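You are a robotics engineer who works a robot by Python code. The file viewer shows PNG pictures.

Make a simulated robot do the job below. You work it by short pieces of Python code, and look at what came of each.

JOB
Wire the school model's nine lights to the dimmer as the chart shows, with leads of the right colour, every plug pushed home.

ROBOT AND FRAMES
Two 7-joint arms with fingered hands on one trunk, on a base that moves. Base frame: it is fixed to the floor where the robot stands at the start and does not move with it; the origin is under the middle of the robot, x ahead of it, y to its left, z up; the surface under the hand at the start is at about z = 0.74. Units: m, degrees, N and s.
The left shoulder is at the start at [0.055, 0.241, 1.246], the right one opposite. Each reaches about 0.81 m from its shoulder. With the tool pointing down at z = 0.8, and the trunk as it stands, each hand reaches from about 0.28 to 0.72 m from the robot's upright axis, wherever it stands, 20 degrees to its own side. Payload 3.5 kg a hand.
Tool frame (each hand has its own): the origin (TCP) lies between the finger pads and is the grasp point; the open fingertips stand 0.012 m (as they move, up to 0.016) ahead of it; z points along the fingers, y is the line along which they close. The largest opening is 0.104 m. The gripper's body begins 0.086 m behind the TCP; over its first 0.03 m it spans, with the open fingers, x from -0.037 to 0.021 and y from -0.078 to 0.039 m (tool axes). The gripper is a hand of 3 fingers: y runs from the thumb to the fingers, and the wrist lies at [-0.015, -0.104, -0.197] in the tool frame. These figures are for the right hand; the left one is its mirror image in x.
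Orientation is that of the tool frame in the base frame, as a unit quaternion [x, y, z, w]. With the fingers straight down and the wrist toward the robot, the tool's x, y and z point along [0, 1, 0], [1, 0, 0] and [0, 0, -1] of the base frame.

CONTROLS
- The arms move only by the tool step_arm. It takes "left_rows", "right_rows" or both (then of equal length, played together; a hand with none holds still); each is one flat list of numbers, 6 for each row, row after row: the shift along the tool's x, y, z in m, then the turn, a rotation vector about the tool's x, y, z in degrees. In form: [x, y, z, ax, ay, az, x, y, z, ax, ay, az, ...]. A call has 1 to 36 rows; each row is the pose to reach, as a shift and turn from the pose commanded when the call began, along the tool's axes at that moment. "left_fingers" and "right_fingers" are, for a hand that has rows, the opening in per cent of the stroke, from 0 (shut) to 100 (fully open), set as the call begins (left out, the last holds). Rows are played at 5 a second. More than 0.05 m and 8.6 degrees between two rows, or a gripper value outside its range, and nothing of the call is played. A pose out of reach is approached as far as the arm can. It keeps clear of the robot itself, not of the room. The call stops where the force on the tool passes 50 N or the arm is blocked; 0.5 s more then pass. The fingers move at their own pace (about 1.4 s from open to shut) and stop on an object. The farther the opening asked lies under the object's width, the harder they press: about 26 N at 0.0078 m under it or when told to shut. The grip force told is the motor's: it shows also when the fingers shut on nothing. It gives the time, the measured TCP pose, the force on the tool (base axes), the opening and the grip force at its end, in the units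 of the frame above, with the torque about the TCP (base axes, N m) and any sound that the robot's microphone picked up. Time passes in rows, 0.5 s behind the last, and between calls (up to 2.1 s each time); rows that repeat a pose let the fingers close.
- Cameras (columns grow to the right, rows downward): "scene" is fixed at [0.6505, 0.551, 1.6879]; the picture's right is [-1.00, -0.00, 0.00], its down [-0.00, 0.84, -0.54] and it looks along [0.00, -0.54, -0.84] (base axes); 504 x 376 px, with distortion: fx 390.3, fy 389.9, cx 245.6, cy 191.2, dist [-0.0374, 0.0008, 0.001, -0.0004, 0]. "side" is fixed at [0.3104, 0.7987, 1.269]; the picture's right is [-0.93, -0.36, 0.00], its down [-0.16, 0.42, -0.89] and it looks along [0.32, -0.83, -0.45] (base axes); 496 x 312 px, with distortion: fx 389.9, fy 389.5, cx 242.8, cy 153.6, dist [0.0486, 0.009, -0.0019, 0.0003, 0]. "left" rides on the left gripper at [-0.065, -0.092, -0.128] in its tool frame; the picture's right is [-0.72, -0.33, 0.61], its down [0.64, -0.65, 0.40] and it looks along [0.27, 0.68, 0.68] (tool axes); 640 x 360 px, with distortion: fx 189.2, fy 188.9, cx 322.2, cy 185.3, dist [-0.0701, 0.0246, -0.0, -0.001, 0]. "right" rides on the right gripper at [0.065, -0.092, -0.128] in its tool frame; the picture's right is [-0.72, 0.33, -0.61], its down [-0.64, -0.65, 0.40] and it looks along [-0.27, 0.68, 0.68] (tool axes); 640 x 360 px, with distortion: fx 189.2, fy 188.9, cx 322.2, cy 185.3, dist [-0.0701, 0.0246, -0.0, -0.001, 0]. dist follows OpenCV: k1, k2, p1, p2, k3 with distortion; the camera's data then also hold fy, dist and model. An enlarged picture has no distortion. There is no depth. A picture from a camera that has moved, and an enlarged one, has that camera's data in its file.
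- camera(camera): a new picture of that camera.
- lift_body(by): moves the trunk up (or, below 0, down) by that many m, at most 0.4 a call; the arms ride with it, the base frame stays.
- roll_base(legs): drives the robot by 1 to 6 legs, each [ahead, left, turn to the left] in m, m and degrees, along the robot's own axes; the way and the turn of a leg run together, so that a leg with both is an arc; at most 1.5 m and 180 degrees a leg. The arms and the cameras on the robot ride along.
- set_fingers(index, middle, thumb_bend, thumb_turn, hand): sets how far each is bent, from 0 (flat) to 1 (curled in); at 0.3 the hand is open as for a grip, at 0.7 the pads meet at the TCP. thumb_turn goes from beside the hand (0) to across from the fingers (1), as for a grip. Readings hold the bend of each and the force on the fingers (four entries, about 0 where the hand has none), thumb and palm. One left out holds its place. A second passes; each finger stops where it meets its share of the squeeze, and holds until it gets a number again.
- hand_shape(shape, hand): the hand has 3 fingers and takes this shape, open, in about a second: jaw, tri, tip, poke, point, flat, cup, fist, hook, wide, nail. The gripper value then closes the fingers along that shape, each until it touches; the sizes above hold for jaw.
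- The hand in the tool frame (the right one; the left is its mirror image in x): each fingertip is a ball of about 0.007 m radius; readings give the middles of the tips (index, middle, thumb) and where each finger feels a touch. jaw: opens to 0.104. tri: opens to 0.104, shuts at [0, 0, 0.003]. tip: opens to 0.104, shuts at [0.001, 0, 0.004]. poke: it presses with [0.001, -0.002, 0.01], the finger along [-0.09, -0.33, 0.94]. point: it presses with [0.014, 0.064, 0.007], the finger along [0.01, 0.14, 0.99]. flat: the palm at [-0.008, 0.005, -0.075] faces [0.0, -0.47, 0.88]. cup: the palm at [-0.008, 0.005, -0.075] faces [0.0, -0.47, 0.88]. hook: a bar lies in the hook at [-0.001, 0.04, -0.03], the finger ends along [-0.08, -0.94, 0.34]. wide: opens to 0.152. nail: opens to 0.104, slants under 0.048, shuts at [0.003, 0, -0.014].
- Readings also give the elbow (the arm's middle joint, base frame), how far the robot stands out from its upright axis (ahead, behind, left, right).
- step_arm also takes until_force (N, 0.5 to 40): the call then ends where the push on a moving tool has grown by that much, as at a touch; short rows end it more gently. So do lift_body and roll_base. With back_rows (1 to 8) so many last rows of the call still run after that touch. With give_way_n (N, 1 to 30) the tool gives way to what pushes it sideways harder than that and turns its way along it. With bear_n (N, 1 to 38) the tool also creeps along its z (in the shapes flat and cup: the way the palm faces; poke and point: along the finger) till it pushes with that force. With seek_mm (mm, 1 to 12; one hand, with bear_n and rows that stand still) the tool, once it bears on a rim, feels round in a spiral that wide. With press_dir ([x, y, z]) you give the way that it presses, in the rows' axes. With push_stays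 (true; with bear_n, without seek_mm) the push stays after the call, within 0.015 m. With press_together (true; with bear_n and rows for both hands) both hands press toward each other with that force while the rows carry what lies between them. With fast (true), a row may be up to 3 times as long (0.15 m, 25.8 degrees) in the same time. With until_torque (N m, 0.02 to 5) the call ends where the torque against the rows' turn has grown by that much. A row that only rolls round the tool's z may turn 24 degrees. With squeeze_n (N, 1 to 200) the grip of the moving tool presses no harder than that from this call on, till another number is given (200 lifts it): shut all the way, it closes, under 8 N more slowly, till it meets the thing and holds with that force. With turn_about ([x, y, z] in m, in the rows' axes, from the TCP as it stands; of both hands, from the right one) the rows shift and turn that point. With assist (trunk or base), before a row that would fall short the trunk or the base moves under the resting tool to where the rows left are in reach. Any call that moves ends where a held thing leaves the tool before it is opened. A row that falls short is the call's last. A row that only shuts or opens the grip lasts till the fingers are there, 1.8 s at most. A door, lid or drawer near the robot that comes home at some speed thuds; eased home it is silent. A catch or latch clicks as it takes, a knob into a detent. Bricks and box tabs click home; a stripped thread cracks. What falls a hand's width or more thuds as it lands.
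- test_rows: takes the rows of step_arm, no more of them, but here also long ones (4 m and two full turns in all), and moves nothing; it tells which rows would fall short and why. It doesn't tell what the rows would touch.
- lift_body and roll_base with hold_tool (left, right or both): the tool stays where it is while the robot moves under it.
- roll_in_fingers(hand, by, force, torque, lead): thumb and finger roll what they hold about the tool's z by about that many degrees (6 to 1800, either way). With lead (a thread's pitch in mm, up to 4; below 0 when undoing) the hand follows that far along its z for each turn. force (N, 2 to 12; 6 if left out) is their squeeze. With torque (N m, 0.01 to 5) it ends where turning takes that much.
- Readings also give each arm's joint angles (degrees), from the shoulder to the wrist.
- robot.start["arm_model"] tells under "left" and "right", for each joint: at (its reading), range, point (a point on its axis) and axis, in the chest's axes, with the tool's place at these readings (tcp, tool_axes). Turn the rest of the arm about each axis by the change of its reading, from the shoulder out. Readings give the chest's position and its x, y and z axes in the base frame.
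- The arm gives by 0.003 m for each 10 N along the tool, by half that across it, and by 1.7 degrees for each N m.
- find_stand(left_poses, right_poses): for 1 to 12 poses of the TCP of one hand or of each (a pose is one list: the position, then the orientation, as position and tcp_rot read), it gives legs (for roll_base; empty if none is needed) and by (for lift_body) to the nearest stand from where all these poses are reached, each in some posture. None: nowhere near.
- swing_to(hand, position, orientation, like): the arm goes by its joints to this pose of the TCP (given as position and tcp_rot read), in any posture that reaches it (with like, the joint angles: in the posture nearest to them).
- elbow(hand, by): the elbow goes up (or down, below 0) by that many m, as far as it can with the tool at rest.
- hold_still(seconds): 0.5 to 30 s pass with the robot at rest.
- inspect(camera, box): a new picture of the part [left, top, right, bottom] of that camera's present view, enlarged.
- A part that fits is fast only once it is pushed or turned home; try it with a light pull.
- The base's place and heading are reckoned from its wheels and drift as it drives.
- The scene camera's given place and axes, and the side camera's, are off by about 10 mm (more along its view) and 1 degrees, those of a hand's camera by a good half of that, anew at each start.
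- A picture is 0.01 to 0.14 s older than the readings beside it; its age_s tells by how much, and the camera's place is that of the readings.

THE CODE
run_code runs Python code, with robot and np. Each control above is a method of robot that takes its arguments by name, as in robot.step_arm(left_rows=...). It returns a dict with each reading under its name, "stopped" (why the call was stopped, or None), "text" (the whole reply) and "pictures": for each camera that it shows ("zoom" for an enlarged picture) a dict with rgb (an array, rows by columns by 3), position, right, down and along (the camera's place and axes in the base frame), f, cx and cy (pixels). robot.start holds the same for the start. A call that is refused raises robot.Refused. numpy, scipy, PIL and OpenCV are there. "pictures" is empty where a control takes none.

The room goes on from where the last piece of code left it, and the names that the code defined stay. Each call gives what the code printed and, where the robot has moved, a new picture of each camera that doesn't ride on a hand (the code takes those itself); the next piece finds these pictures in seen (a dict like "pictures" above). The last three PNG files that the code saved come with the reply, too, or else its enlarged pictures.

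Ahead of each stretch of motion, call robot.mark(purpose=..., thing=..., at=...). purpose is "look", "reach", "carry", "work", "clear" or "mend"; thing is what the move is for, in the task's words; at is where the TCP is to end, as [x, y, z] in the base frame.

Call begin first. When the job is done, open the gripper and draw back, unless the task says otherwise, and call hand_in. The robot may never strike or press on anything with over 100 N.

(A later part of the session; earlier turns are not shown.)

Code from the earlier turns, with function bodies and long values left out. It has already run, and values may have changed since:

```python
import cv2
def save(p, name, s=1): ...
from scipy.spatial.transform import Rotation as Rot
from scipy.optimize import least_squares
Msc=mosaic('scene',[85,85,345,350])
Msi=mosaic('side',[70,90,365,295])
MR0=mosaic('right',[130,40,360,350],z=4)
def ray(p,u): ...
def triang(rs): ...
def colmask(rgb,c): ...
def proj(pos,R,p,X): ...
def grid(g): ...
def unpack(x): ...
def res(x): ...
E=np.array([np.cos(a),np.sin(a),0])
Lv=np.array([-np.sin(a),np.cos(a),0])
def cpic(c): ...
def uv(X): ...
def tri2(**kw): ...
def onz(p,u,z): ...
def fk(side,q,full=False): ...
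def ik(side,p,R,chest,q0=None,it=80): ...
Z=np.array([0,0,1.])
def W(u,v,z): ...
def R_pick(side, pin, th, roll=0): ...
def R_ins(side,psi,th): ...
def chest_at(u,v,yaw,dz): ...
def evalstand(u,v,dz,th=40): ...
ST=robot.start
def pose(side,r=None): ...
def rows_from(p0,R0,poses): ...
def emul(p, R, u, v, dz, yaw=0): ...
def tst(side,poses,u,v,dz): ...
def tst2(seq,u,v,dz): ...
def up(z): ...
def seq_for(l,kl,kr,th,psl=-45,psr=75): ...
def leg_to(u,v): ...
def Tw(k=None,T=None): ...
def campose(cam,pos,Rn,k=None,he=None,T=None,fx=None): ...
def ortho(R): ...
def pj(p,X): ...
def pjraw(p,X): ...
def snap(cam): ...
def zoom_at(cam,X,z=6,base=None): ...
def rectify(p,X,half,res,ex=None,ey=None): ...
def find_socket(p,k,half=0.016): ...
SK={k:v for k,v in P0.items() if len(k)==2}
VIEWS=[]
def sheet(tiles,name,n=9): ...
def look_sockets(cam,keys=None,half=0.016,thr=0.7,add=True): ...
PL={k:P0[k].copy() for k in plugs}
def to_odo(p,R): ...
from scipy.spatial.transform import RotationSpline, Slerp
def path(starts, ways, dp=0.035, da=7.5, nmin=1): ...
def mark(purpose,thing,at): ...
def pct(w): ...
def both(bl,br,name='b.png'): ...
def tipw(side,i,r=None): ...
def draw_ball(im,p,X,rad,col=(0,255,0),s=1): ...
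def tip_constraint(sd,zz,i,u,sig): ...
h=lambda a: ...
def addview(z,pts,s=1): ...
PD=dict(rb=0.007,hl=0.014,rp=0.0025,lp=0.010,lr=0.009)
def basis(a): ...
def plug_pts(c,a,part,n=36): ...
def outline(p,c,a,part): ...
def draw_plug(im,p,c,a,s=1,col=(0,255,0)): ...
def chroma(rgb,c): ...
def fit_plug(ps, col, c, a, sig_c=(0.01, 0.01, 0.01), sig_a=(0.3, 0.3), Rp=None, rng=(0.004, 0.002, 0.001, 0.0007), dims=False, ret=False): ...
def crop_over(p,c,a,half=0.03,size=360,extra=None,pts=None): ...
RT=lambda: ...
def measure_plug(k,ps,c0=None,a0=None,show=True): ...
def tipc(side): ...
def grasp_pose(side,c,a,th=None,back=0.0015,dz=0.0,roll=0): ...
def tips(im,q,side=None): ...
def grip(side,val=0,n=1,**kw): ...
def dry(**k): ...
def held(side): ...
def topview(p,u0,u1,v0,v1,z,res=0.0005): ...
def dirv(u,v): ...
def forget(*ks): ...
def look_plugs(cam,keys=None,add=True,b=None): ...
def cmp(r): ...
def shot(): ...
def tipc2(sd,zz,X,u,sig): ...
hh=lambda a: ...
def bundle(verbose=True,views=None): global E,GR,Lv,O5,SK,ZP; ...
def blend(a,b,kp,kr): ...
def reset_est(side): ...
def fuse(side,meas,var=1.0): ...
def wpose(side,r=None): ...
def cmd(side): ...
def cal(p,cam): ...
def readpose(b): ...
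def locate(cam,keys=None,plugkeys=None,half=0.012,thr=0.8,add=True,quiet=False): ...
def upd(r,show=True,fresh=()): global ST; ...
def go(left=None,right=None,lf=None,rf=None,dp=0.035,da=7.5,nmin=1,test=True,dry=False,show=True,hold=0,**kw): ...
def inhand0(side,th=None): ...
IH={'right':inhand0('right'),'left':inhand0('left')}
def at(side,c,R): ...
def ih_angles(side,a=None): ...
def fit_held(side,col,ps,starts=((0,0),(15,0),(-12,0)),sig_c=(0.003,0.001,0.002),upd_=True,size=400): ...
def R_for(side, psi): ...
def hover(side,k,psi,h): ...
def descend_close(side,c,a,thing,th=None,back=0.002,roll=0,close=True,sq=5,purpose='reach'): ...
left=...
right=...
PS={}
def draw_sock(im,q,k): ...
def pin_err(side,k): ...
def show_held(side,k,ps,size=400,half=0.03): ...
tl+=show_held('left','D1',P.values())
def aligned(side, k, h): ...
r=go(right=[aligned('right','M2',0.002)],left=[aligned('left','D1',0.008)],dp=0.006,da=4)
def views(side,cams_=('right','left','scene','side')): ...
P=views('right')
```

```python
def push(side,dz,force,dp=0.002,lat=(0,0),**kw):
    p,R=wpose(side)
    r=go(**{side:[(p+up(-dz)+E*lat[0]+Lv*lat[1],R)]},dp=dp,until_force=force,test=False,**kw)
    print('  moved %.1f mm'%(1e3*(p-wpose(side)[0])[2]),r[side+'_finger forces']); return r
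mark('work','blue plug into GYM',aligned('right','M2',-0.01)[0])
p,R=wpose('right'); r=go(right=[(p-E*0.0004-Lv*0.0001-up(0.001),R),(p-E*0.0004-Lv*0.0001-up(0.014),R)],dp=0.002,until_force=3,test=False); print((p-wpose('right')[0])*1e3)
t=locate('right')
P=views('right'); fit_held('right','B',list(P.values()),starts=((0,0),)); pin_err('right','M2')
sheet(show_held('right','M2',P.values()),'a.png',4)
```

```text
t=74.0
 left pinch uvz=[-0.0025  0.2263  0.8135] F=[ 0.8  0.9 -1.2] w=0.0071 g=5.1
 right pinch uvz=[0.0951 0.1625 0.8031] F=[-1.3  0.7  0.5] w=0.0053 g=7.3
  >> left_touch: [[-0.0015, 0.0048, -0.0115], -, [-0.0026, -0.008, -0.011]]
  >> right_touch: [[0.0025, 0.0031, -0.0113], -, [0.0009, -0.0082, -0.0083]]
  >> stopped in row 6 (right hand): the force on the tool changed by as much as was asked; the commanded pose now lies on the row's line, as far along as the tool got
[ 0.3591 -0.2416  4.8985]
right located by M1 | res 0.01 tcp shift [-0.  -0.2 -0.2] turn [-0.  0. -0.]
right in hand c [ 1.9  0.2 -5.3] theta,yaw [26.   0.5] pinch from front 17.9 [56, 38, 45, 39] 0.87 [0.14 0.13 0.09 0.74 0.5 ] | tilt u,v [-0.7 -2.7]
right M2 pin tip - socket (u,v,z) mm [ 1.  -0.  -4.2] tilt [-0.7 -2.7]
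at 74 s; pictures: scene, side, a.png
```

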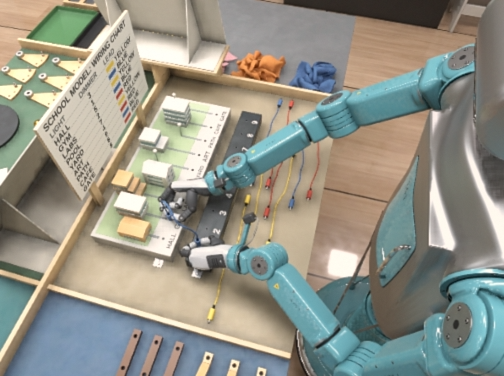

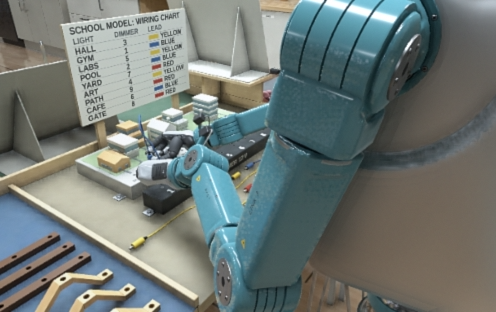

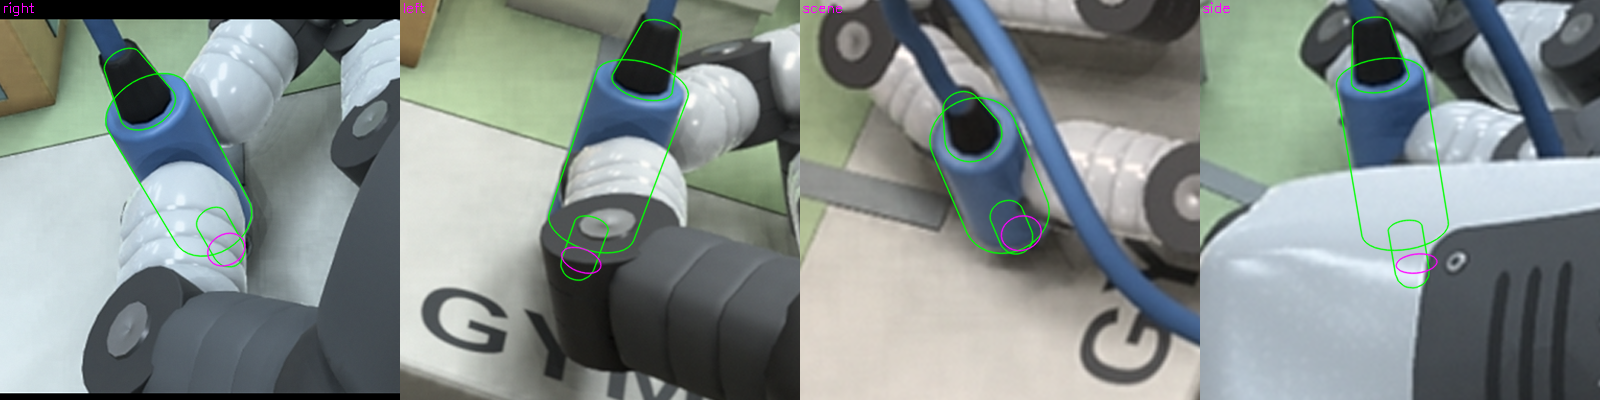

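```python
r=push('right',0.009,8,dp=0.0015)
t=locate('right')
P=views('right'); fit_held('right','B',list(P.values()),starts=((0,0),(0,-0.003),(-6,-0.002))); pin_err('right','M2')
sheet(show_held('right','M2',P.values()),'a.png',4)
```

```text
t=76.0
 left pinch uvz=[-0.0025  0.2263  0.8135] F=[-0.8  0.3  0.3] w=0.0075 g=5.1
 right pinch uvz=[0.0951 0.1615 0.7942] F=[-0.4 -4.   2. ] w=0.0043 g=6.4
  >> left_touch: [[-0.0017, 0.0048, -0.0108], -, [-0.0019, -0.0086, -0.0113]]
  moved 8.8 mm [0.0, 0.1, 0.1, 0.0, 0.1, 0.0]
right located by M1 | res 0.01 tcp shift [0.1 0.2 0.2] turn [ 0.   -0.01  0.  ]
right in hand c [ 4.7  0.8 -8.3] theta,yaw [14.3 -4.7] pinch from front 12.6 [20, 0, 0, 0] 0.22 [0.85 0.86 0.92 3.98 3.97] | tilt u,v [ -9.3 -12.2]
right M2 pin tip - socket (u,v,z) mm [-2.  -5.8 -8. ] tilt [ -9.3 -12.2]
at 78 s; pictures: scene, side, a.png
```

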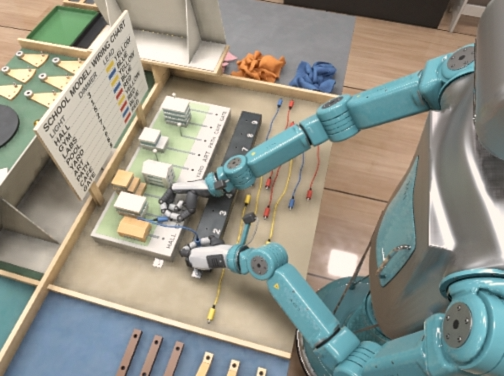

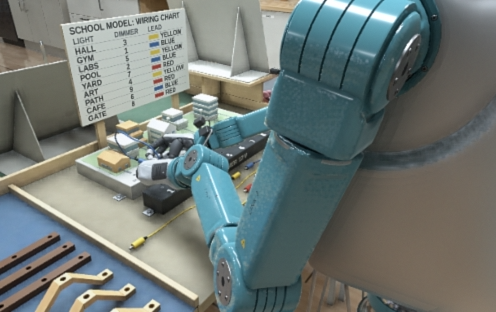

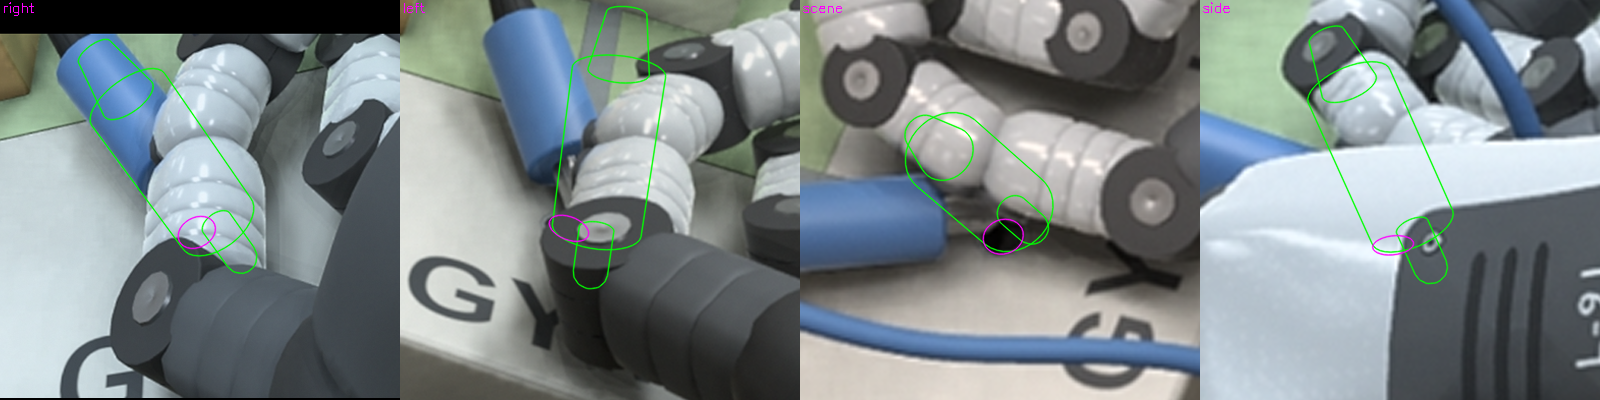

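```python
r=ST; print(r['right_width'],r['left_width'],r['left_joint angles'],r['right_joint angles'])
X=W(0.08,0.2,0.82)
save(zoom_at('scene',[X],4),'a.png',2); save(zoom_at('side',[X+up(0.02)],3.5),'c.png',2); both(snap('left'),snap('right'))
```

```text
0.0043 0.0075 [17.5, 7.1, -36.5, 95.2, -26.6, -50.4, 105.0] [50.8, 13.0, -67.7, 52.0, -20.5, -6.2, 142.7]
at 78 s; pictures: a.png, c.png, b.png
```

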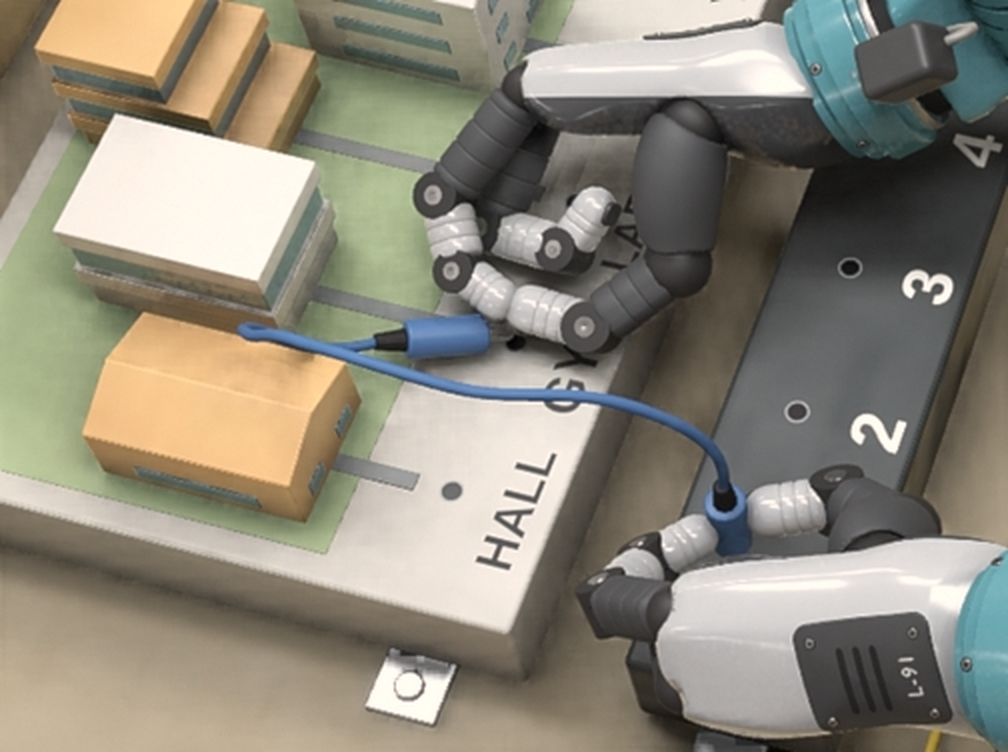

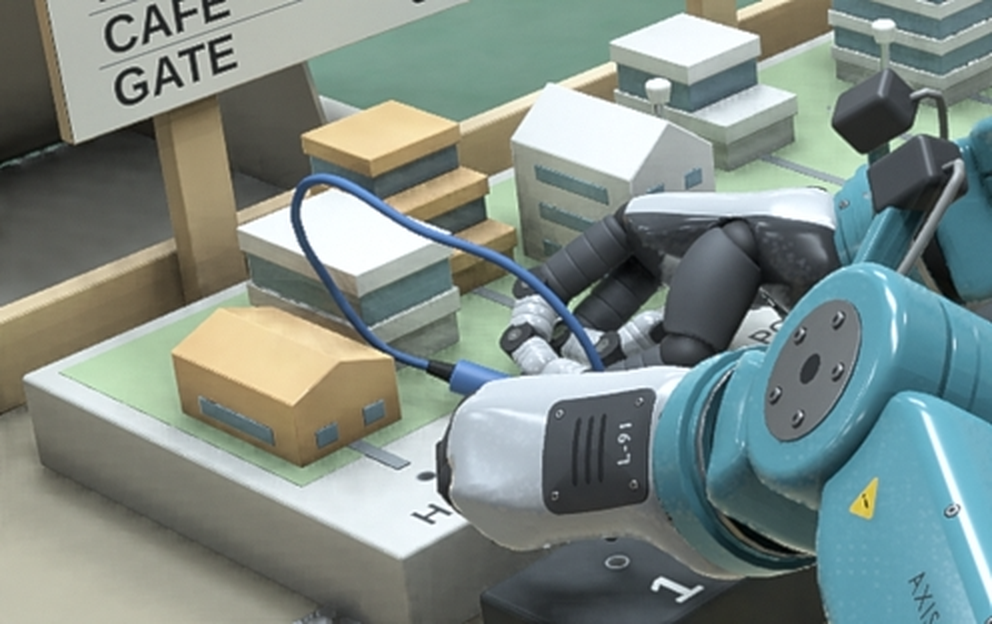

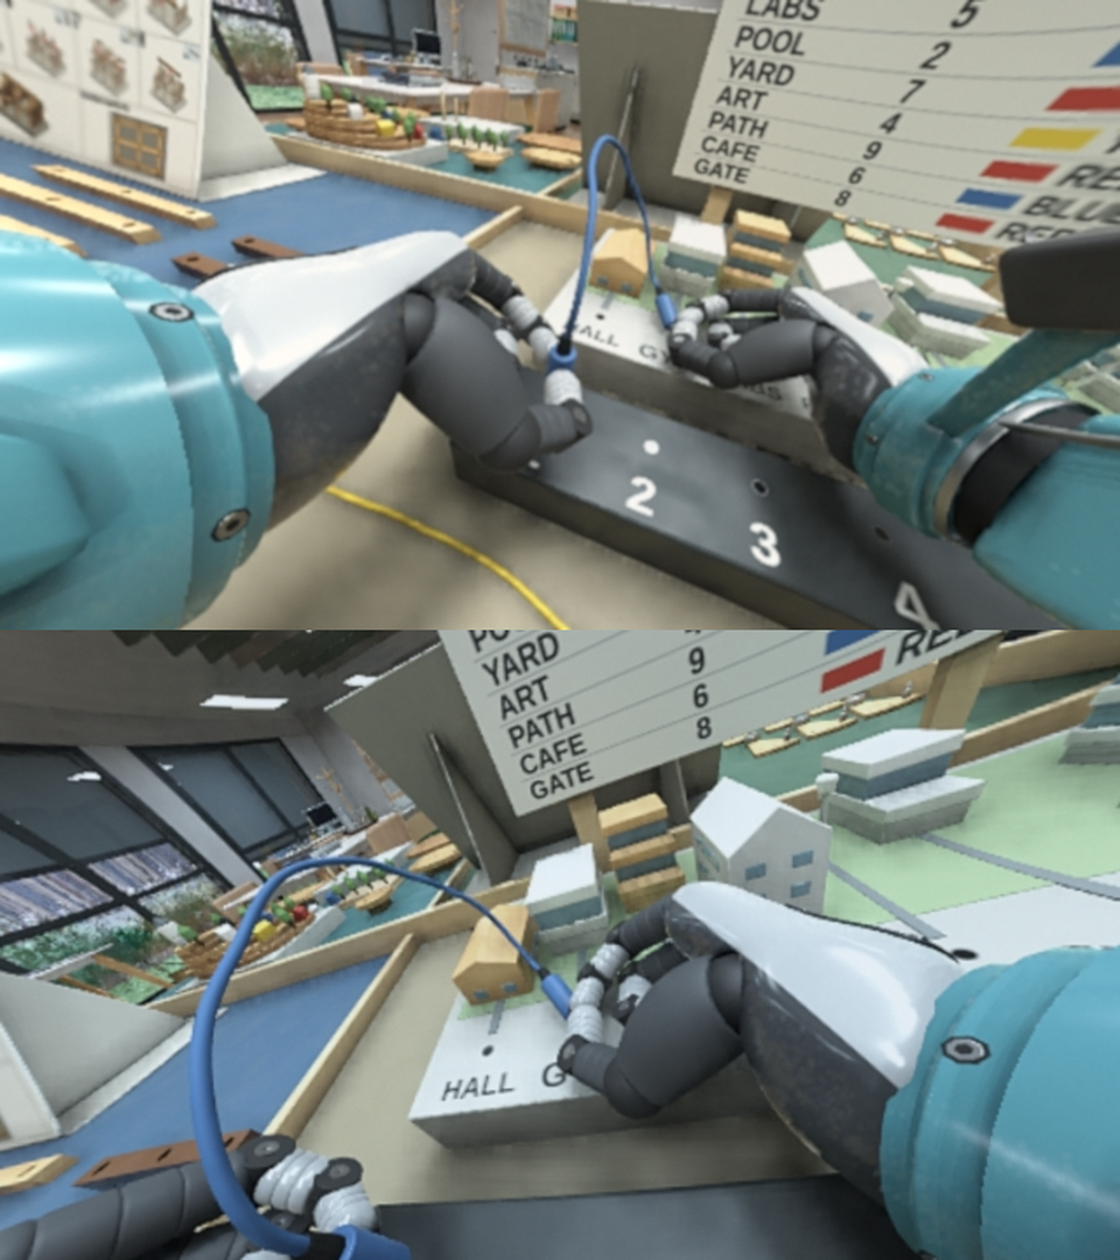

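```python
def Rz(d): return Rot.from_euler('z',d,degrees=True).as_matrix()
def Rax(a,d): return Rot.from_rotvec(np.array(a)*np.radians(d)).as_matrix()
pl,Rl=wpose('left'); pr,Rr=wpose('right')
Rup=Rz(-50)@Rax(Lv,-65)@R_pick('left',Lv,41)
print('tool z',Rup[:,2]@RT(),'pin',(Rup@IH['left'][1])@RT(),'turn',np.degrees(Rot.from_matrix(Rl.T@Rup).magnitude()))
Rmid=Slerp([0,1],Rot.from_matrix([Rl,Rup]))(0.5).as_matrix()
left=[(pl+up(0.03),Rl),at('left',W(0.05,0.23,0.98),Rmid),at('left',W(0.10,0.21,1.08),Rup),at('left',W(0.085,0.205,1.135),Rup)]
Rv=R_ins('right',75,60)
right=[(pr+up(0.025)-Lv*0.02-E*0.01,Rr),(W(0.04,0.07,0.87),R_ins('right',75,48)),(W(0.03,0.06,0.87),Rv),(W(0.03,0.06,0.87),Rv)]
print(dry(left=left,right=right,dp=0.02))
print(dry(left=left+[left[-1]]*2,right=right+[(W(0.055,0.175,0.83),Rv),(SK['M2']+up(0.018),R_ins('right',75,75))]))
```

```text
tool z [ 0.9422 -0.1023 -0.319 ] pin [ 0.7598  0.6488 -0.0406] turn 90.15229690414456
19 rows: every row is in reach
21 rows: every row is in reach
at 78 s; pictures: scene, side
```

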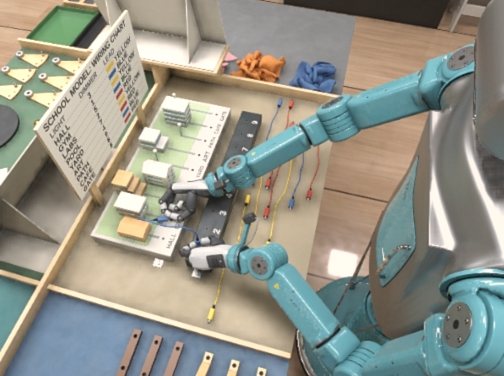

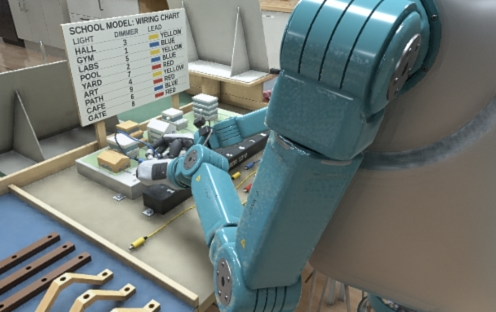

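```python
mark('mend','blue lead for GYM',left[-1][0])
r=go(left=left,right=right,dp=0.016,da=6)
r=upd(robot.hand_shape(shape='tri',hand='right')); print(r['right_fingertips'],r['right_bend'])
t=locate('right')
X=W(0.055,0.175,0.86)
ps=[zoom_at(cm,[X],3) for cm in ('right','scene','side','left')]
sheet([crop_over(q,X,None,size=500,half=0.1) for q in ps],'a.png',2)
```

```text
t=78.2
 left pinch uvz=[-0.001   0.2261  0.8136] F=[-0.4 -0.9  0.6] w=0.0075 g=5.4
 right pinch uvz=[0.0957 0.1615 0.7938] F=[-0.1  0.1 -0.2] w=0.0000 g=12.5
  >> left_touch: [[-0.0023, 0.0052, -0.0104], -, [-0.002, -0.0084, -0.0112]]
  >> stopped in row 1 (right hand): the held thing left the tool; the commanded pose is now the measured one
t=79.2
 left pinch uvz=[-0.001   0.2261  0.8136] F=[-0.2  0.8 -0.1] w=0.0075 g=5.4
 right pinch uvz=[0.0938 0.1642 0.8024] F=[-2.6  1.3 12. ] w=0.0937 g=0.0
  >> left_touch: [[-0.0026, 0.005, -0.0108], -, [-0.001, -0.0074, -0.0112]]
  >> right_touch: [-, [-0.008, 0.0529, 0.0114], -]
[[0.0082, 0.0564, 0.0033], [-0.0049, 0.0504, 0.0038], [-0.0023, -0.0578, 0.0023]] [0.33, 0.36, 0.32, 1.0]
right located by M2 M1 | res 4.54 tcp shift [ 2.1  2.3 -0.8] turn [ 0.25 -0.05 -0.35]
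at 87 s; pictures: scene, side, a.png
```

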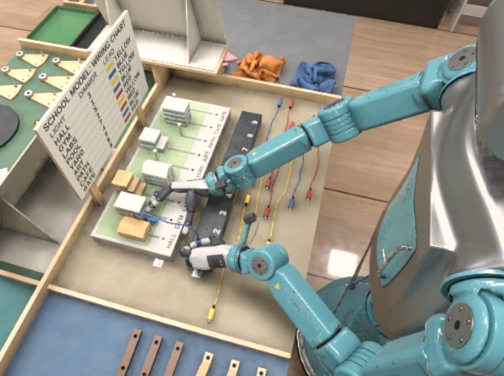

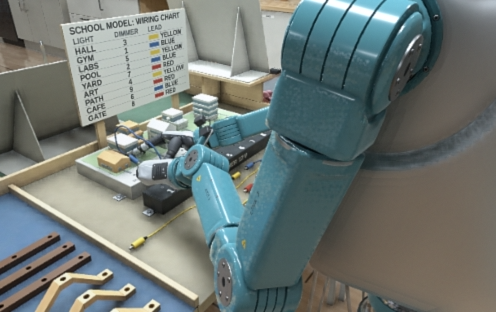

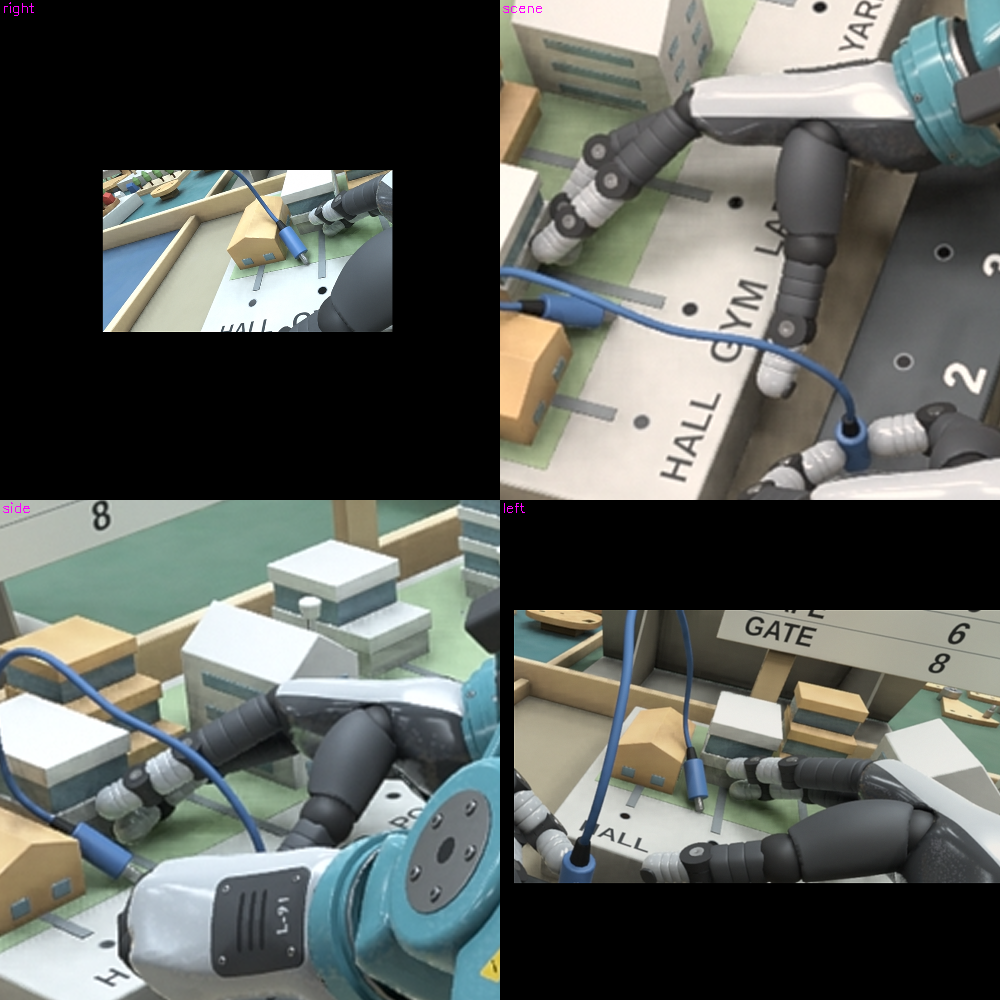

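```python
VIEWS.pop(); reset_est('right')
_go=go
def go(*a,ok=False,**k):
    r=_go(*a,**k)
    if r is not None and r['stopped'] is not None and not ok and 'until_force' not in k and 'bear_n' not in k: raise RuntimeError('STOPPED '+r['stopped'])
    return r
TIP={'nail':np.array([0.003,-0.001,-0.0145]),'tri':np.array([0.0,0.0,0.0035]),'jaw':np.array([-0.002,0,0.0035])}
def tipc(side,shape=None): return TIP.get(shape or ST[side+'_shape'],TIP['tri'])*[-1 if side=='left' else 1,1,1]
pl,Rl=wpose('left'); pr,Rr=wpose('right')
left=[(pl+up(0.03),Rl),at('left',W(0.05,0.23,0.98),Rmid),at('left',W(0.10,0.21,1.08),Rup),at('left',W(0.085,0.205,1.135),Rup)]
right=[(pr+up(0.03)-E*0.004,Rr),(W(0.045,0.09,0.87),R_ins('right',75,48)),(W(0.035,0.08,0.87),Rv),(W(0.035,0.08,0.87),Rv)]
mark('mend','blue lead for GYM',left[-1][0])
r=go(left=left,right=right,dp=0.016,da=6,rf=pct(0.04)); print(r['right_fingertips'])
t=locate('right')
X=W(0.055,0.175,0.86)
ps=[zoom_at(cm,[X],3 if cm in('scene','side') else 1.8) for cm in ('right','scene','side','left')]
sheet([crop_over(q,X,None,size=500,half=0.1) for q in ps],'a.png',2)
```

```text
t=93.4
 left pinch uvz=[0.0781 0.205  1.1364] F=[0.2 0.  0.4] w=0.0066 g=5.3
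 right pinch uvz=[0.0371 0.079  0.8617] F=[-0.3 -0.1  0.3] w=0.0394 g=0.0
  >> left_touch: [[-0.0039, 0.0041, -0.0124], -, [-0.0029, -0.0079, -0.0131]]
[[0.0082, 0.0261, 0.0043], [-0.0095, 0.027, 0.0034], [0.0008, -0.0276, 0.0029]]
right located by D3 D4 D2 D5 D1 M3 D6 M1 D7 | res 0.37 tcp shift [ 0.9  1.4 -1.8] turn [-0.01  0.03 -0.03]
at 95 s; pictures: scene, side, a.png
```

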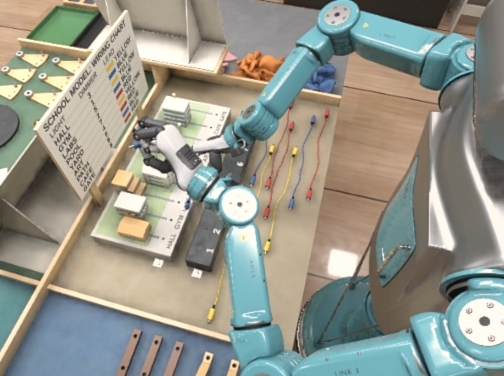

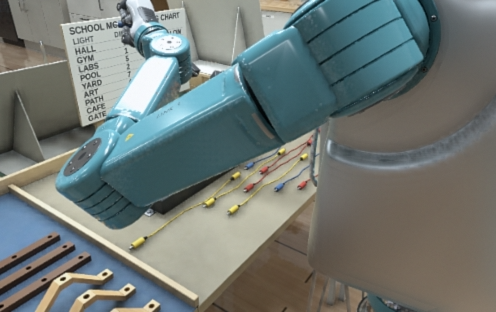

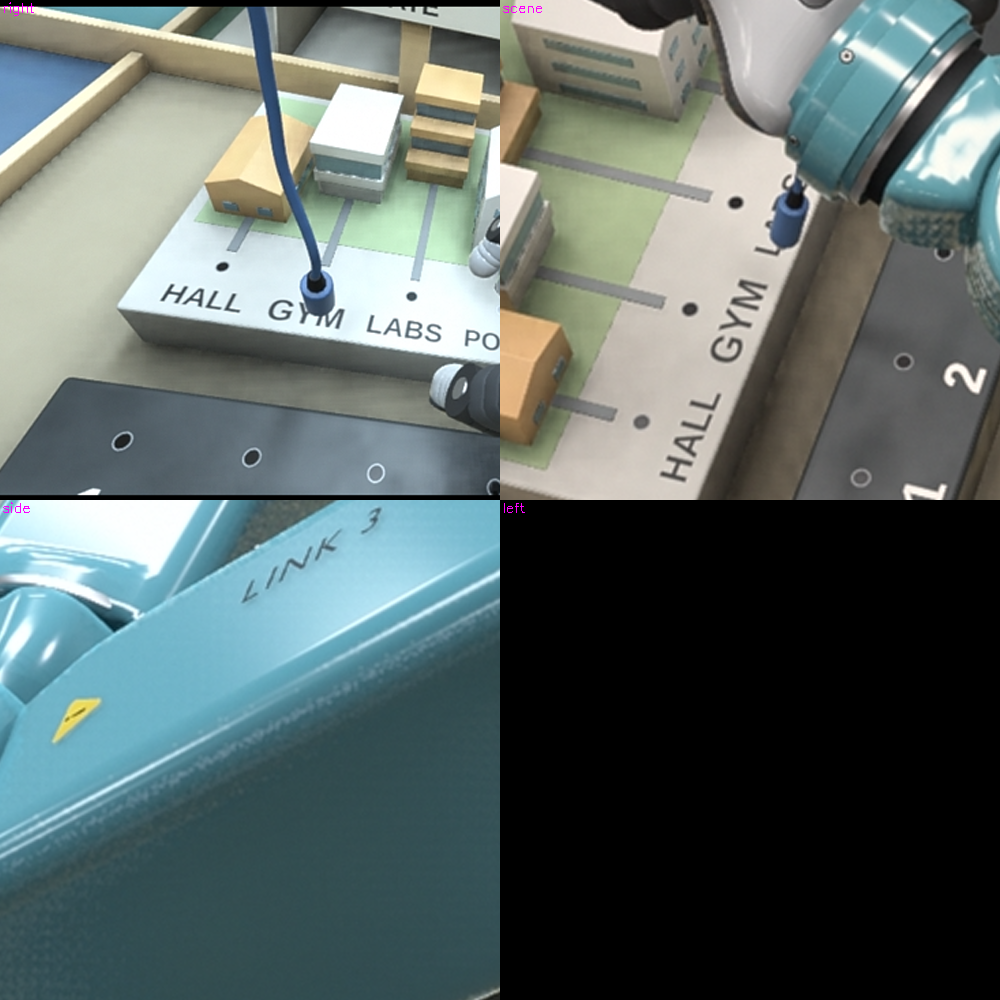

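```python
def blob(p,col,X,rad=0.06):
    ch=chroma(p['rgb'],col); m=(ch>{'B':0.2,'R':0.2,'Y':0.24}[col]).astype(np.uint8)
    mm=((X-p['position'])@p['along'])/p['f']; k=max(3,int(0.0065/mm))|1
    m=cv2.morphologyEx(m,cv2.MORPH_CLOSE,np.ones((3,3))); mo=cv2.morphologyEx(m,cv2.MORPH_OPEN,cv2.getStructuringElement(cv2.MORPH_ELLIPSE,(k,k)))
    n,lab,st,ce=cv2.connectedComponentsWithStats(mo); u=pj(p,X)[0]
    return [ce[i] for i in sorted(range(1,n),key=lambda i:np.hypot(*(ce[i]-u))) if np.hypot(*(ce[i]-u))*mm<rad and 40<st[i,4]*mm*mm*1e6<900]
def fit_free(ps,col,c0,a0,spread=20,sig_a=0.5):
    b1,b2=basis(a0); best=None
    for i,j in ((0,0),(1,0),(-1,0),(0,1),(0,-1)):
        a=a0+np.tan(np.radians(spread))*(i*b1+j*b2); a/=np.linalg.norm(a)
        try: c,a,info=fit_plug(ps,col,c0,a,sig_c=(0.004,)*3,sig_a=(sig_a,sig_a),Rp=RT(),rng=(0.003,0.002,0.001,0.0006))
        except Exception: continue
        sc=sum(info['n'])*(1.3-info['rms'])
        if best is None or sc>best[0]: best=(sc,c,a,info)
    _,c,a,info=best; print('plug at',uv(c),'axis',np.round(a@RT(),2),info['n'],'%.2f'%info['rms'],info['sd']); return c,a
def find_hanging(col,X,cams_,rad=0.07,a0=None):
    ps=[zoom_at(cm,[X],4 if cm in('scene','side') else 2) for cm in cams_]; B=[blob(p,col,X,rad) for p in ps]; best=None
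    for i in range(len(ps)):
        for j in range(i):
            for u in B[i]:
                for w in B[j]:
                    rs=[(ps[i]['position'],ray(ps[i],u)),(ps[j]['position'],ray(ps[j],w))]; Y=triang(rs); e=sum(np.linalg.norm(np.cross(Y-o,d)) for o,d in rs)
                    sc=e+0.05*np.linalg.norm(Y-X)+(1 if Y[2]<0.756 else 0)
                    if best is None or sc<best[0]: best=(sc,Y,e)
    if best is None: return None,None,[crop_over(q,X,None,size=400,half=0.08) for q in ps]
    Y=best[1]; ps=[zoom_at(cm,[Y],6) for cm in cams_]; c,a=fit_free(ps,col,Y,-Z if a0 is None else a0)
    return c,a,[crop_over(q,c,a,size=400,half=0.035) for q in ps]
cH,aH,tl=find_hanging('B',X,('right','scene')); sheet(tl,'a.png',2)
c_,a_,tl=find_hanging('B',cH,('right','scene'))
print(robot.camera(camera='left')['text'])
```

```text
Traceback (most recent call last):
  File "code60", line 30, in <module>
    c_,a_,tl=find_hanging('B',cH,('right','scene'))
             ~~~~~~~~~~~~^^^^^^^^^^^^^^^^^^^^^^^^^^
  File "code60", line 18, in find_hanging
    ps=[zoom_at(cm,[X],4 if cm in('scene','side') else 2) for cm in cams_]; B=[blob(p,col,X,rad) for p in ps]; best=None
        ~~~~~~~^^^^^^^^^^^^^^^^^^^^^^^^^^^^^^^^^^^^^^^^^^
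  File "code16", line 30, in zoom_at
    b=base or snap(cam); H,Wd=b['rgb'].shape[:2]; u=pjraw(b,X).mean(0)
                                                    ~~~~~^^^^^
  File "code16", line 23, in pjraw
    v=(np.atleast_2d(X)-p['position'])@Rcam(p)
       ~~~~~~~~~~~~~~~~^~~~~~~~~~~~~~
TypeError: unsupported operand type(s) for -: 'NoneType' and 'float'
at 95 s; pictures: a.png
```

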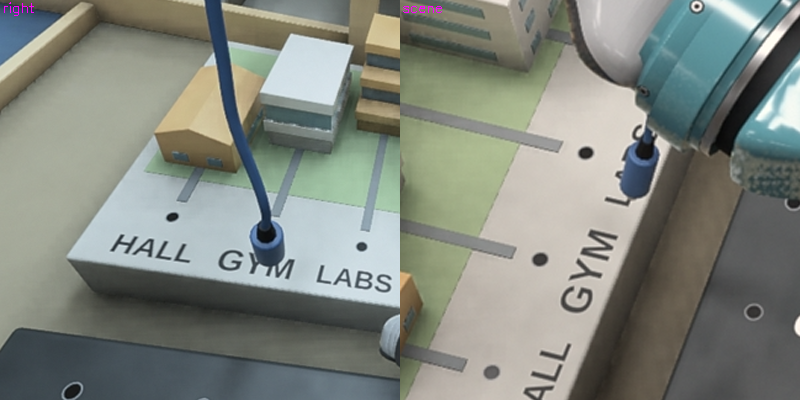

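```python
def blob(p,col,X,rad=0.06):
    ch=chroma(p['rgb'],col); m=(ch>{'B':0.14,'R':0.15,'Y':0.2}[col]).astype(np.uint8)
    mm=((X-p['position'])@p['along'])/p['f']; k=max(3,int(0.0065/mm))|1; k2=max(3,int(0.005/mm))|1
    m=cv2.morphologyEx(m,cv2.MORPH_CLOSE,cv2.getStructuringElement(cv2.MORPH_ELLIPSE,(k2,k2))); mo=cv2.morphologyEx(m,cv2.MORPH_OPEN,cv2.getStructuringElement(cv2.MORPH_ELLIPSE,(k,k)))
    n,lab,st,ce=cv2.connectedComponentsWithStats(mo); u=pj(p,X)[0]
    return [ce[i] for i in sorted(range(1,n),key=lambda i:np.hypot(*(ce[i]-u))) if np.hypot(*(ce[i]-u))*mm<rad and 35<st[i,4]*mm*mm*1e6<900]
cH,aH,tl=find_hanging('B',X,('right','scene')); sheet(tl,'a.png',2)
```

```text
plug at [0.051  0.1473 0.8415] axis [ 0.27  0.03 -0.96] [46, 77] 0.80 [0.15 0.1  0.27 0.76 0.42]
at 95 s; pictures: a.png
```

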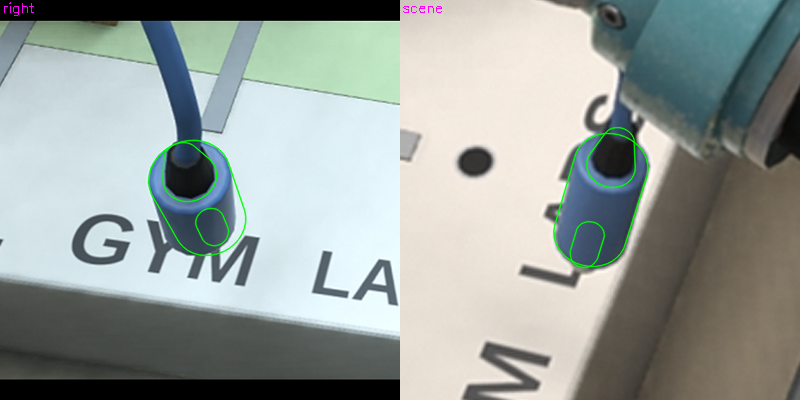

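```python
ps=[zoom_at(cm,[cH],6) for cm in ('right','scene')]
cH,aH=fit_free(ps,'B',cH,aH,12); cH,aH=fit_free(ps,'B',cH,aH,7)
sheet([crop_over(q,cH,aH,size=400,half=0.03) for q in ps],'a.png',2)
def R_v(side,a,psi,th):
    R=R_ins(side,psi,th); v=np.cross(-Z,a); n=np.linalg.norm(v)
    return Rot.from_rotvec(v/n*np.arcsin(n)).as_matrix()@R if n>1e-9 else R
def v_pose(side,c,a,psi,th=65,back=0.003):
    R=R_v(side,a,psi,th); return c-a*back-R@(np.array([-0.0003,0,0.0037])*[-1 if side=='left' else 1,1,1]),R
g=v_pose('right',cH,aH,75); hd=np.cross(g[1][:,1],aH); hd*=np.sign(hd@Lv); print(hd@RT())
print(dry(right=[(g[0]-hd*0.03,g[1]),g]))
```

```text
plug at [0.051  0.1474 0.8414] axis [ 0.26  0.03 -0.97] [44, 77] 0.82 [0.15 0.1  0.28 0.78 0.46]
plug at [0.051  0.1474 0.8414] axis [ 0.26  0.03 -0.97] [44, 77] 0.83 [0.15 0.1  0.28 0.76 0.46]
[0.2466 0.9646 0.0934]
3 rows: every row is in reach
at 95 s; pictures: scene, side, a.png
```

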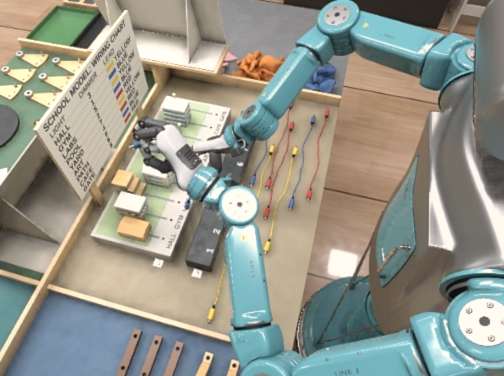

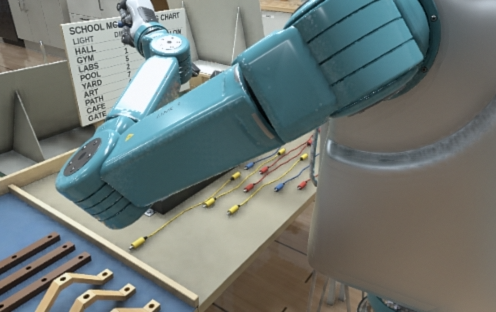

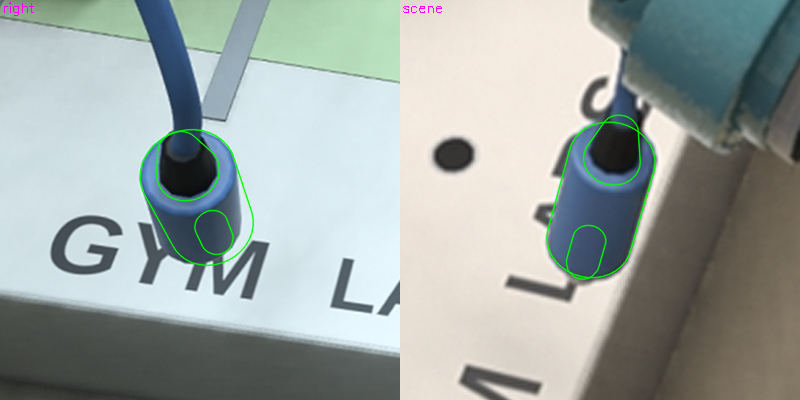

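```python
c,a,info=fit_plug(ps,'B',cH,aH,sig_c=(0.004,)*3,sig_a=(0.5,0.5),Rp=RT(),rng=(0.003,))
tl=[]
for p,it,mm in info['data']:
    q=dict(p); im=p['rgb'].astype(np.uint8).copy()
    for e in it: im[int(round(e[6])),int(round(e[5]))]=(255,0,0)
    q['rgb']=im; tl.append(crop_over(q,c,None,size=400,half=0.02))
    q=dict(p); q['rgb']=np.repeat(np.clip(chroma(p['rgb'],'B')*500+60,0,255)[...,None],3,2); tl.append(crop_over(q,c,a,size=400,half=0.02))
sheet(tl,'a.png',4); print(uv(c),a@RT())
```

```text
[0.0508 0.1476 0.8419] [ 0.26    0.0507 -0.9643]
at 95 s; pictures: a.png
```

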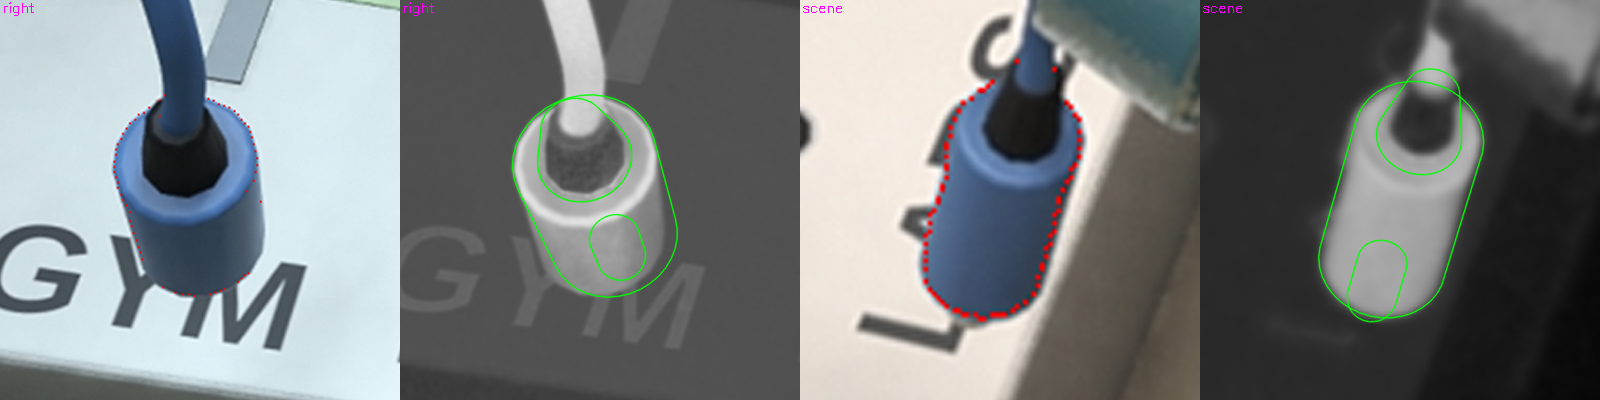

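```python
def fit_plug(ps,col,c,a,sig_c=(0.01,0.01,0.01),sig_a=(0.3,0.3),Rp=None,rng=(0.004,0.002,0.001,0.0007),dims=False,ret=False):
    Rp=np.eye(3) if Rp is None else Rp; c0,a0=c.copy(),a.copy()
    for p in ps:
        if ('ch',col) not in p: p['ch',col]=chroma(p['rgb'],col); p['sq']=cv2.GaussianBlur(np.sqrt(p['rgb'].astype(np.float32)+4),(0,0),0.7)
    b1=np.cross(Rp[:,2],a0)
    if np.linalg.norm(b1)<0.2: b1=np.cross(Rp[:,1],a0)
    b1/=np.linalg.norm(b1); b2=np.cross(a0,b1); x=np.r_[np.zeros(5),PD['rb'],PD['hl']]; d0=x[5:].copy()
    cmin={'B':0.11,'R':0.12,'Y':0.19}[col]
    def un(x):
        aa=a0+x[3]*b1+x[4]*b2
        if dims: PD['rb'],PD['hl']=x[5],x[6]
        return c0+Rp@x[:3],aa/np.linalg.norm(aa)
    for rg in rng:
        c,a=un(x); data=[]
        for p in ps:
            ch=p['ch',col]; dep=(c-p['position'])@p['along']
            if dep<0.03: data.append((p,np.zeros((0,8)),1)); continue
            u,idx=outline(p,c,a,'body'); mm=dep/p['f']; cen=u.mean(0); step=0.0007/mm; S=[]
            for i in range(len(u)):
                A,B=u[i],u[(i+1)%len(u)]; L=np.linalg.norm(B-A)
                if L<1e-3: continue
                n=np.array([B[1]-A[1],A[0]-B[0]])/L
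                if n@(A-cen)<0: n=-n
                m=max(1,int(round(L/step)))
                for t in (np.arange(m)+0.5)/m: S.append((idx[i],idx[(i+1)%len(u)],t,*n,*(A+t*(B-A)),1))
            S=np.array(S); ki=int(2*max(2.5,0.0013/mm)); ko=int(2*max(2,0.0008/mm)); nr=int(2*max(2.5,rg/mm))
            ss=np.arange(-nr-ki,nr+ko+1)*0.5; PX=(S[:,5:6]+ss*S[:,3:4]).astype(np.float32); PY=(S[:,6:7]+ss*S[:,4:5]).astype(np.float32)
            okb=(PX.min(1)>1)&(PY.min(1)>1)&(PX.max(1)<ch.shape[1]-2)&(PY.max(1)<ch.shape[0]-2)
            V=cv2.remap(ch,PX,PY,cv2.INTER_LINEAR); Q=cv2.remap(p['sq'],PX,PY,cv2.INTER_LINEAR); j=np.arange(ki,ki+2*nr+1)
            vin,vout=V[:,j-ki],V[:,j+ko]; gate=(vin>cmin)&(vin-vout>0.06)&(vout<cmin+0.06)
            G=np.linalg.norm(Q[:,j+2]-Q[:,j-2],axis=2)+6*np.clip(V[:,j-2]-V[:,j+2],0,None); Gg=G*gate; items=[]
            for i in np.where(okb)[0]:
                k=Gg[i].argmax()
                if Gg[i,k]<0.5 or k==0 or k==2*nr or G[i,k-1]>G[i,k] or G[i,k+1]>G[i,k]: continue
                s0=ss[j[k]]+0.5*0.5*(G[i,k-1]-G[i,k+1])/(G[i,k-1]-2*G[i,k]+G[i,k+1]-1e-9)
                e=S[i].copy(); e[5:7]+=s0*e[3:5]; items.append(e)
            data.append((p,np.array(items).reshape(-1,8),mm))
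        def F(x):
            c,a=un(x); r=[]; P3=plug_pts(c,a,'body')
            for p,it,mm in data:
                if not len(it): continue
                U=pj(p,P3); q=U[it[:,0].astype(int)]*(1-it[:,2:3])+U[it[:,1].astype(int)]*it[:,2:3]
                r.append(((q-it[:,5:7])*it[:,3:5]).sum(1)*mm/max(0.00025,rg/5,0.6*mm))
            r=np.concatenate(r) if r else np.zeros(1)
            r=np.sign(r)*np.sqrt(np.log1p(r**2))*0.5
            return np.r_[r,x[:3]/sig_c,x[3:5]/sig_a,(x[5:]-d0)/0.002]
        s=least_squares(F,x,x_scale=[1e-3]*3+[0.05]*2+[1e-3]*2,max_nfev=25); x=s.x
    c,a=un(x); sd=np.sqrt(np.diag(np.linalg.inv(s.jac.T@s.jac)))
    info=dict(n=[len(d[1]) for d in data],rms=float(np.sqrt(np.mean((2*s.fun[:-7])**2))),sd=np.round(np.r_[sd[:3]*1e3,np.degrees(sd[3:5])],2),data=data)
    return c,a,info
pd0=dict(PD)
for k in ('YcL','RaL','BcL','YaL'):
    c,a,info=fit_plug([cal(Msc,'scene'),cal(Msi,'side'),cal(MR0,'right')],k[0],PL[k],Lv,sig_c=(0.003,)*3,sig_a=(0.1,0.02),Rp=RT(),dims=True,rng=(0.002,0.001,0.0007)); print(k,PD['rb'],PD['hl'],info['n'],info['rms']); PD.update(pd0)
cH,aH=fit_free(ps,'B',cH,aH,12)
sheet([crop_over(q,cH,aH,size=400,half=0.03) for q in ps],'a.png',2)
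```

```text
YcL 0.006360350613673441 0.01284242374446564 [100, 87, 0] 0.5131534650494977
RaL 0.006381357747421871 0.012715458141075246 [99, 87, 0] 0.47894209809273536
BcL 0.006343823291766082 0.012735124768747655 [96, 84, 0] 0.4664553160622154
YaL 0.0063759039368794755 0.012817222211798497 [104, 81, 0] 0.46578182787279726
plug at [0.0505 0.1481 0.8424] axis [ 0.25  0.1  -0.96] [78, 73] 0.65 [0.12 0.08 0.25 0.47 0.46]
at 95 s; pictures: a.png
```

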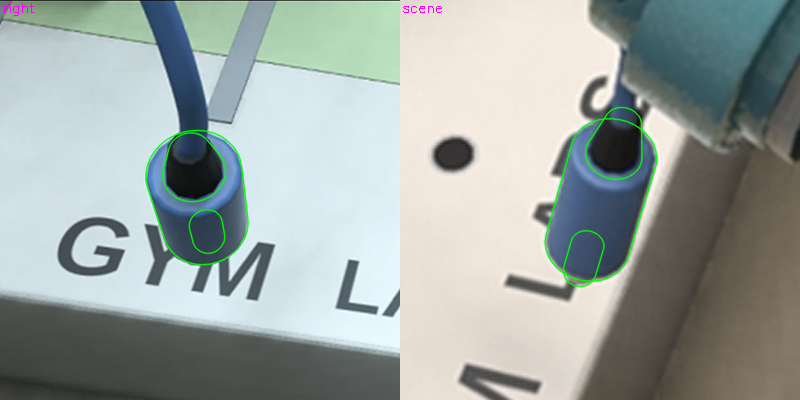

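```python
g=v_pose('right',cH,aH,75); hd=np.cross(g[1][:,1],aH); hd*=np.sign(hd@Lv)
mark('mend','blue lead for GYM',g[0])
r=go(right=[(g[0]-hd*0.03,g[1]),g],rf=pct(0.03),dp=0.015); print(r['right_fingertips'])
t=locate('right')
ps=[zoom_at(cm,[cH],6 if cm=='scene' else 5) for cm in ('right','scene')]
c2,a2=fit_free(ps,'B',cH,aH,8)
p,R=wpose('right'); print('in tool',R.T@(c2-p)*1e3,ih_angles('right',R.T@a2))
def tips3(im,q,side):
    for i in (0,1,2): draw_ball(im,q,tipw(side,i),0.007,(255,255,0))
sheet([crop_over(q,c2,a2,size=500,half=0.04,extra=lambda im,q:tips3(im,q,'right')) for q in ps],'a.png',2)
```

```text
t=96.6
 left pinch uvz=[0.0781 0.205  1.1364] F=[0.2 1.  0.1] w=0.0066 g=5.3
 right pinch uvz=[0.0492 0.1484 0.8459] F=[-0.8  0.2 -0.4] w=0.0300 g=0.0
  >> left_touch: [[-0.0042, 0.0048, -0.0119], -, [-0.0033, -0.0076, -0.0125]]
[[0.0081, 0.0223, 0.004], [-0.0089, 0.0218, 0.0035], [0.0, -0.0231, 0.003]]
right located by D2 D1 D4 M2 M1 D5 M5 | res 0.31 tcp shift [ 0.1  0.3 -0.7] turn [ 0.05 -0.01  0.11]
plug at [0.0497 0.1496 0.8421] axis [ 0.25  0.1  -0.96] [64, 76] 0.58 [0.13 0.08 0.27 0.59 0.45]
in tool [-0.9555 -0.5954  6.691 ] (np.float64(64.667427107229), np.float64(-0.50027479078996))
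at 97 s; pictures: scene, side, a.png
```

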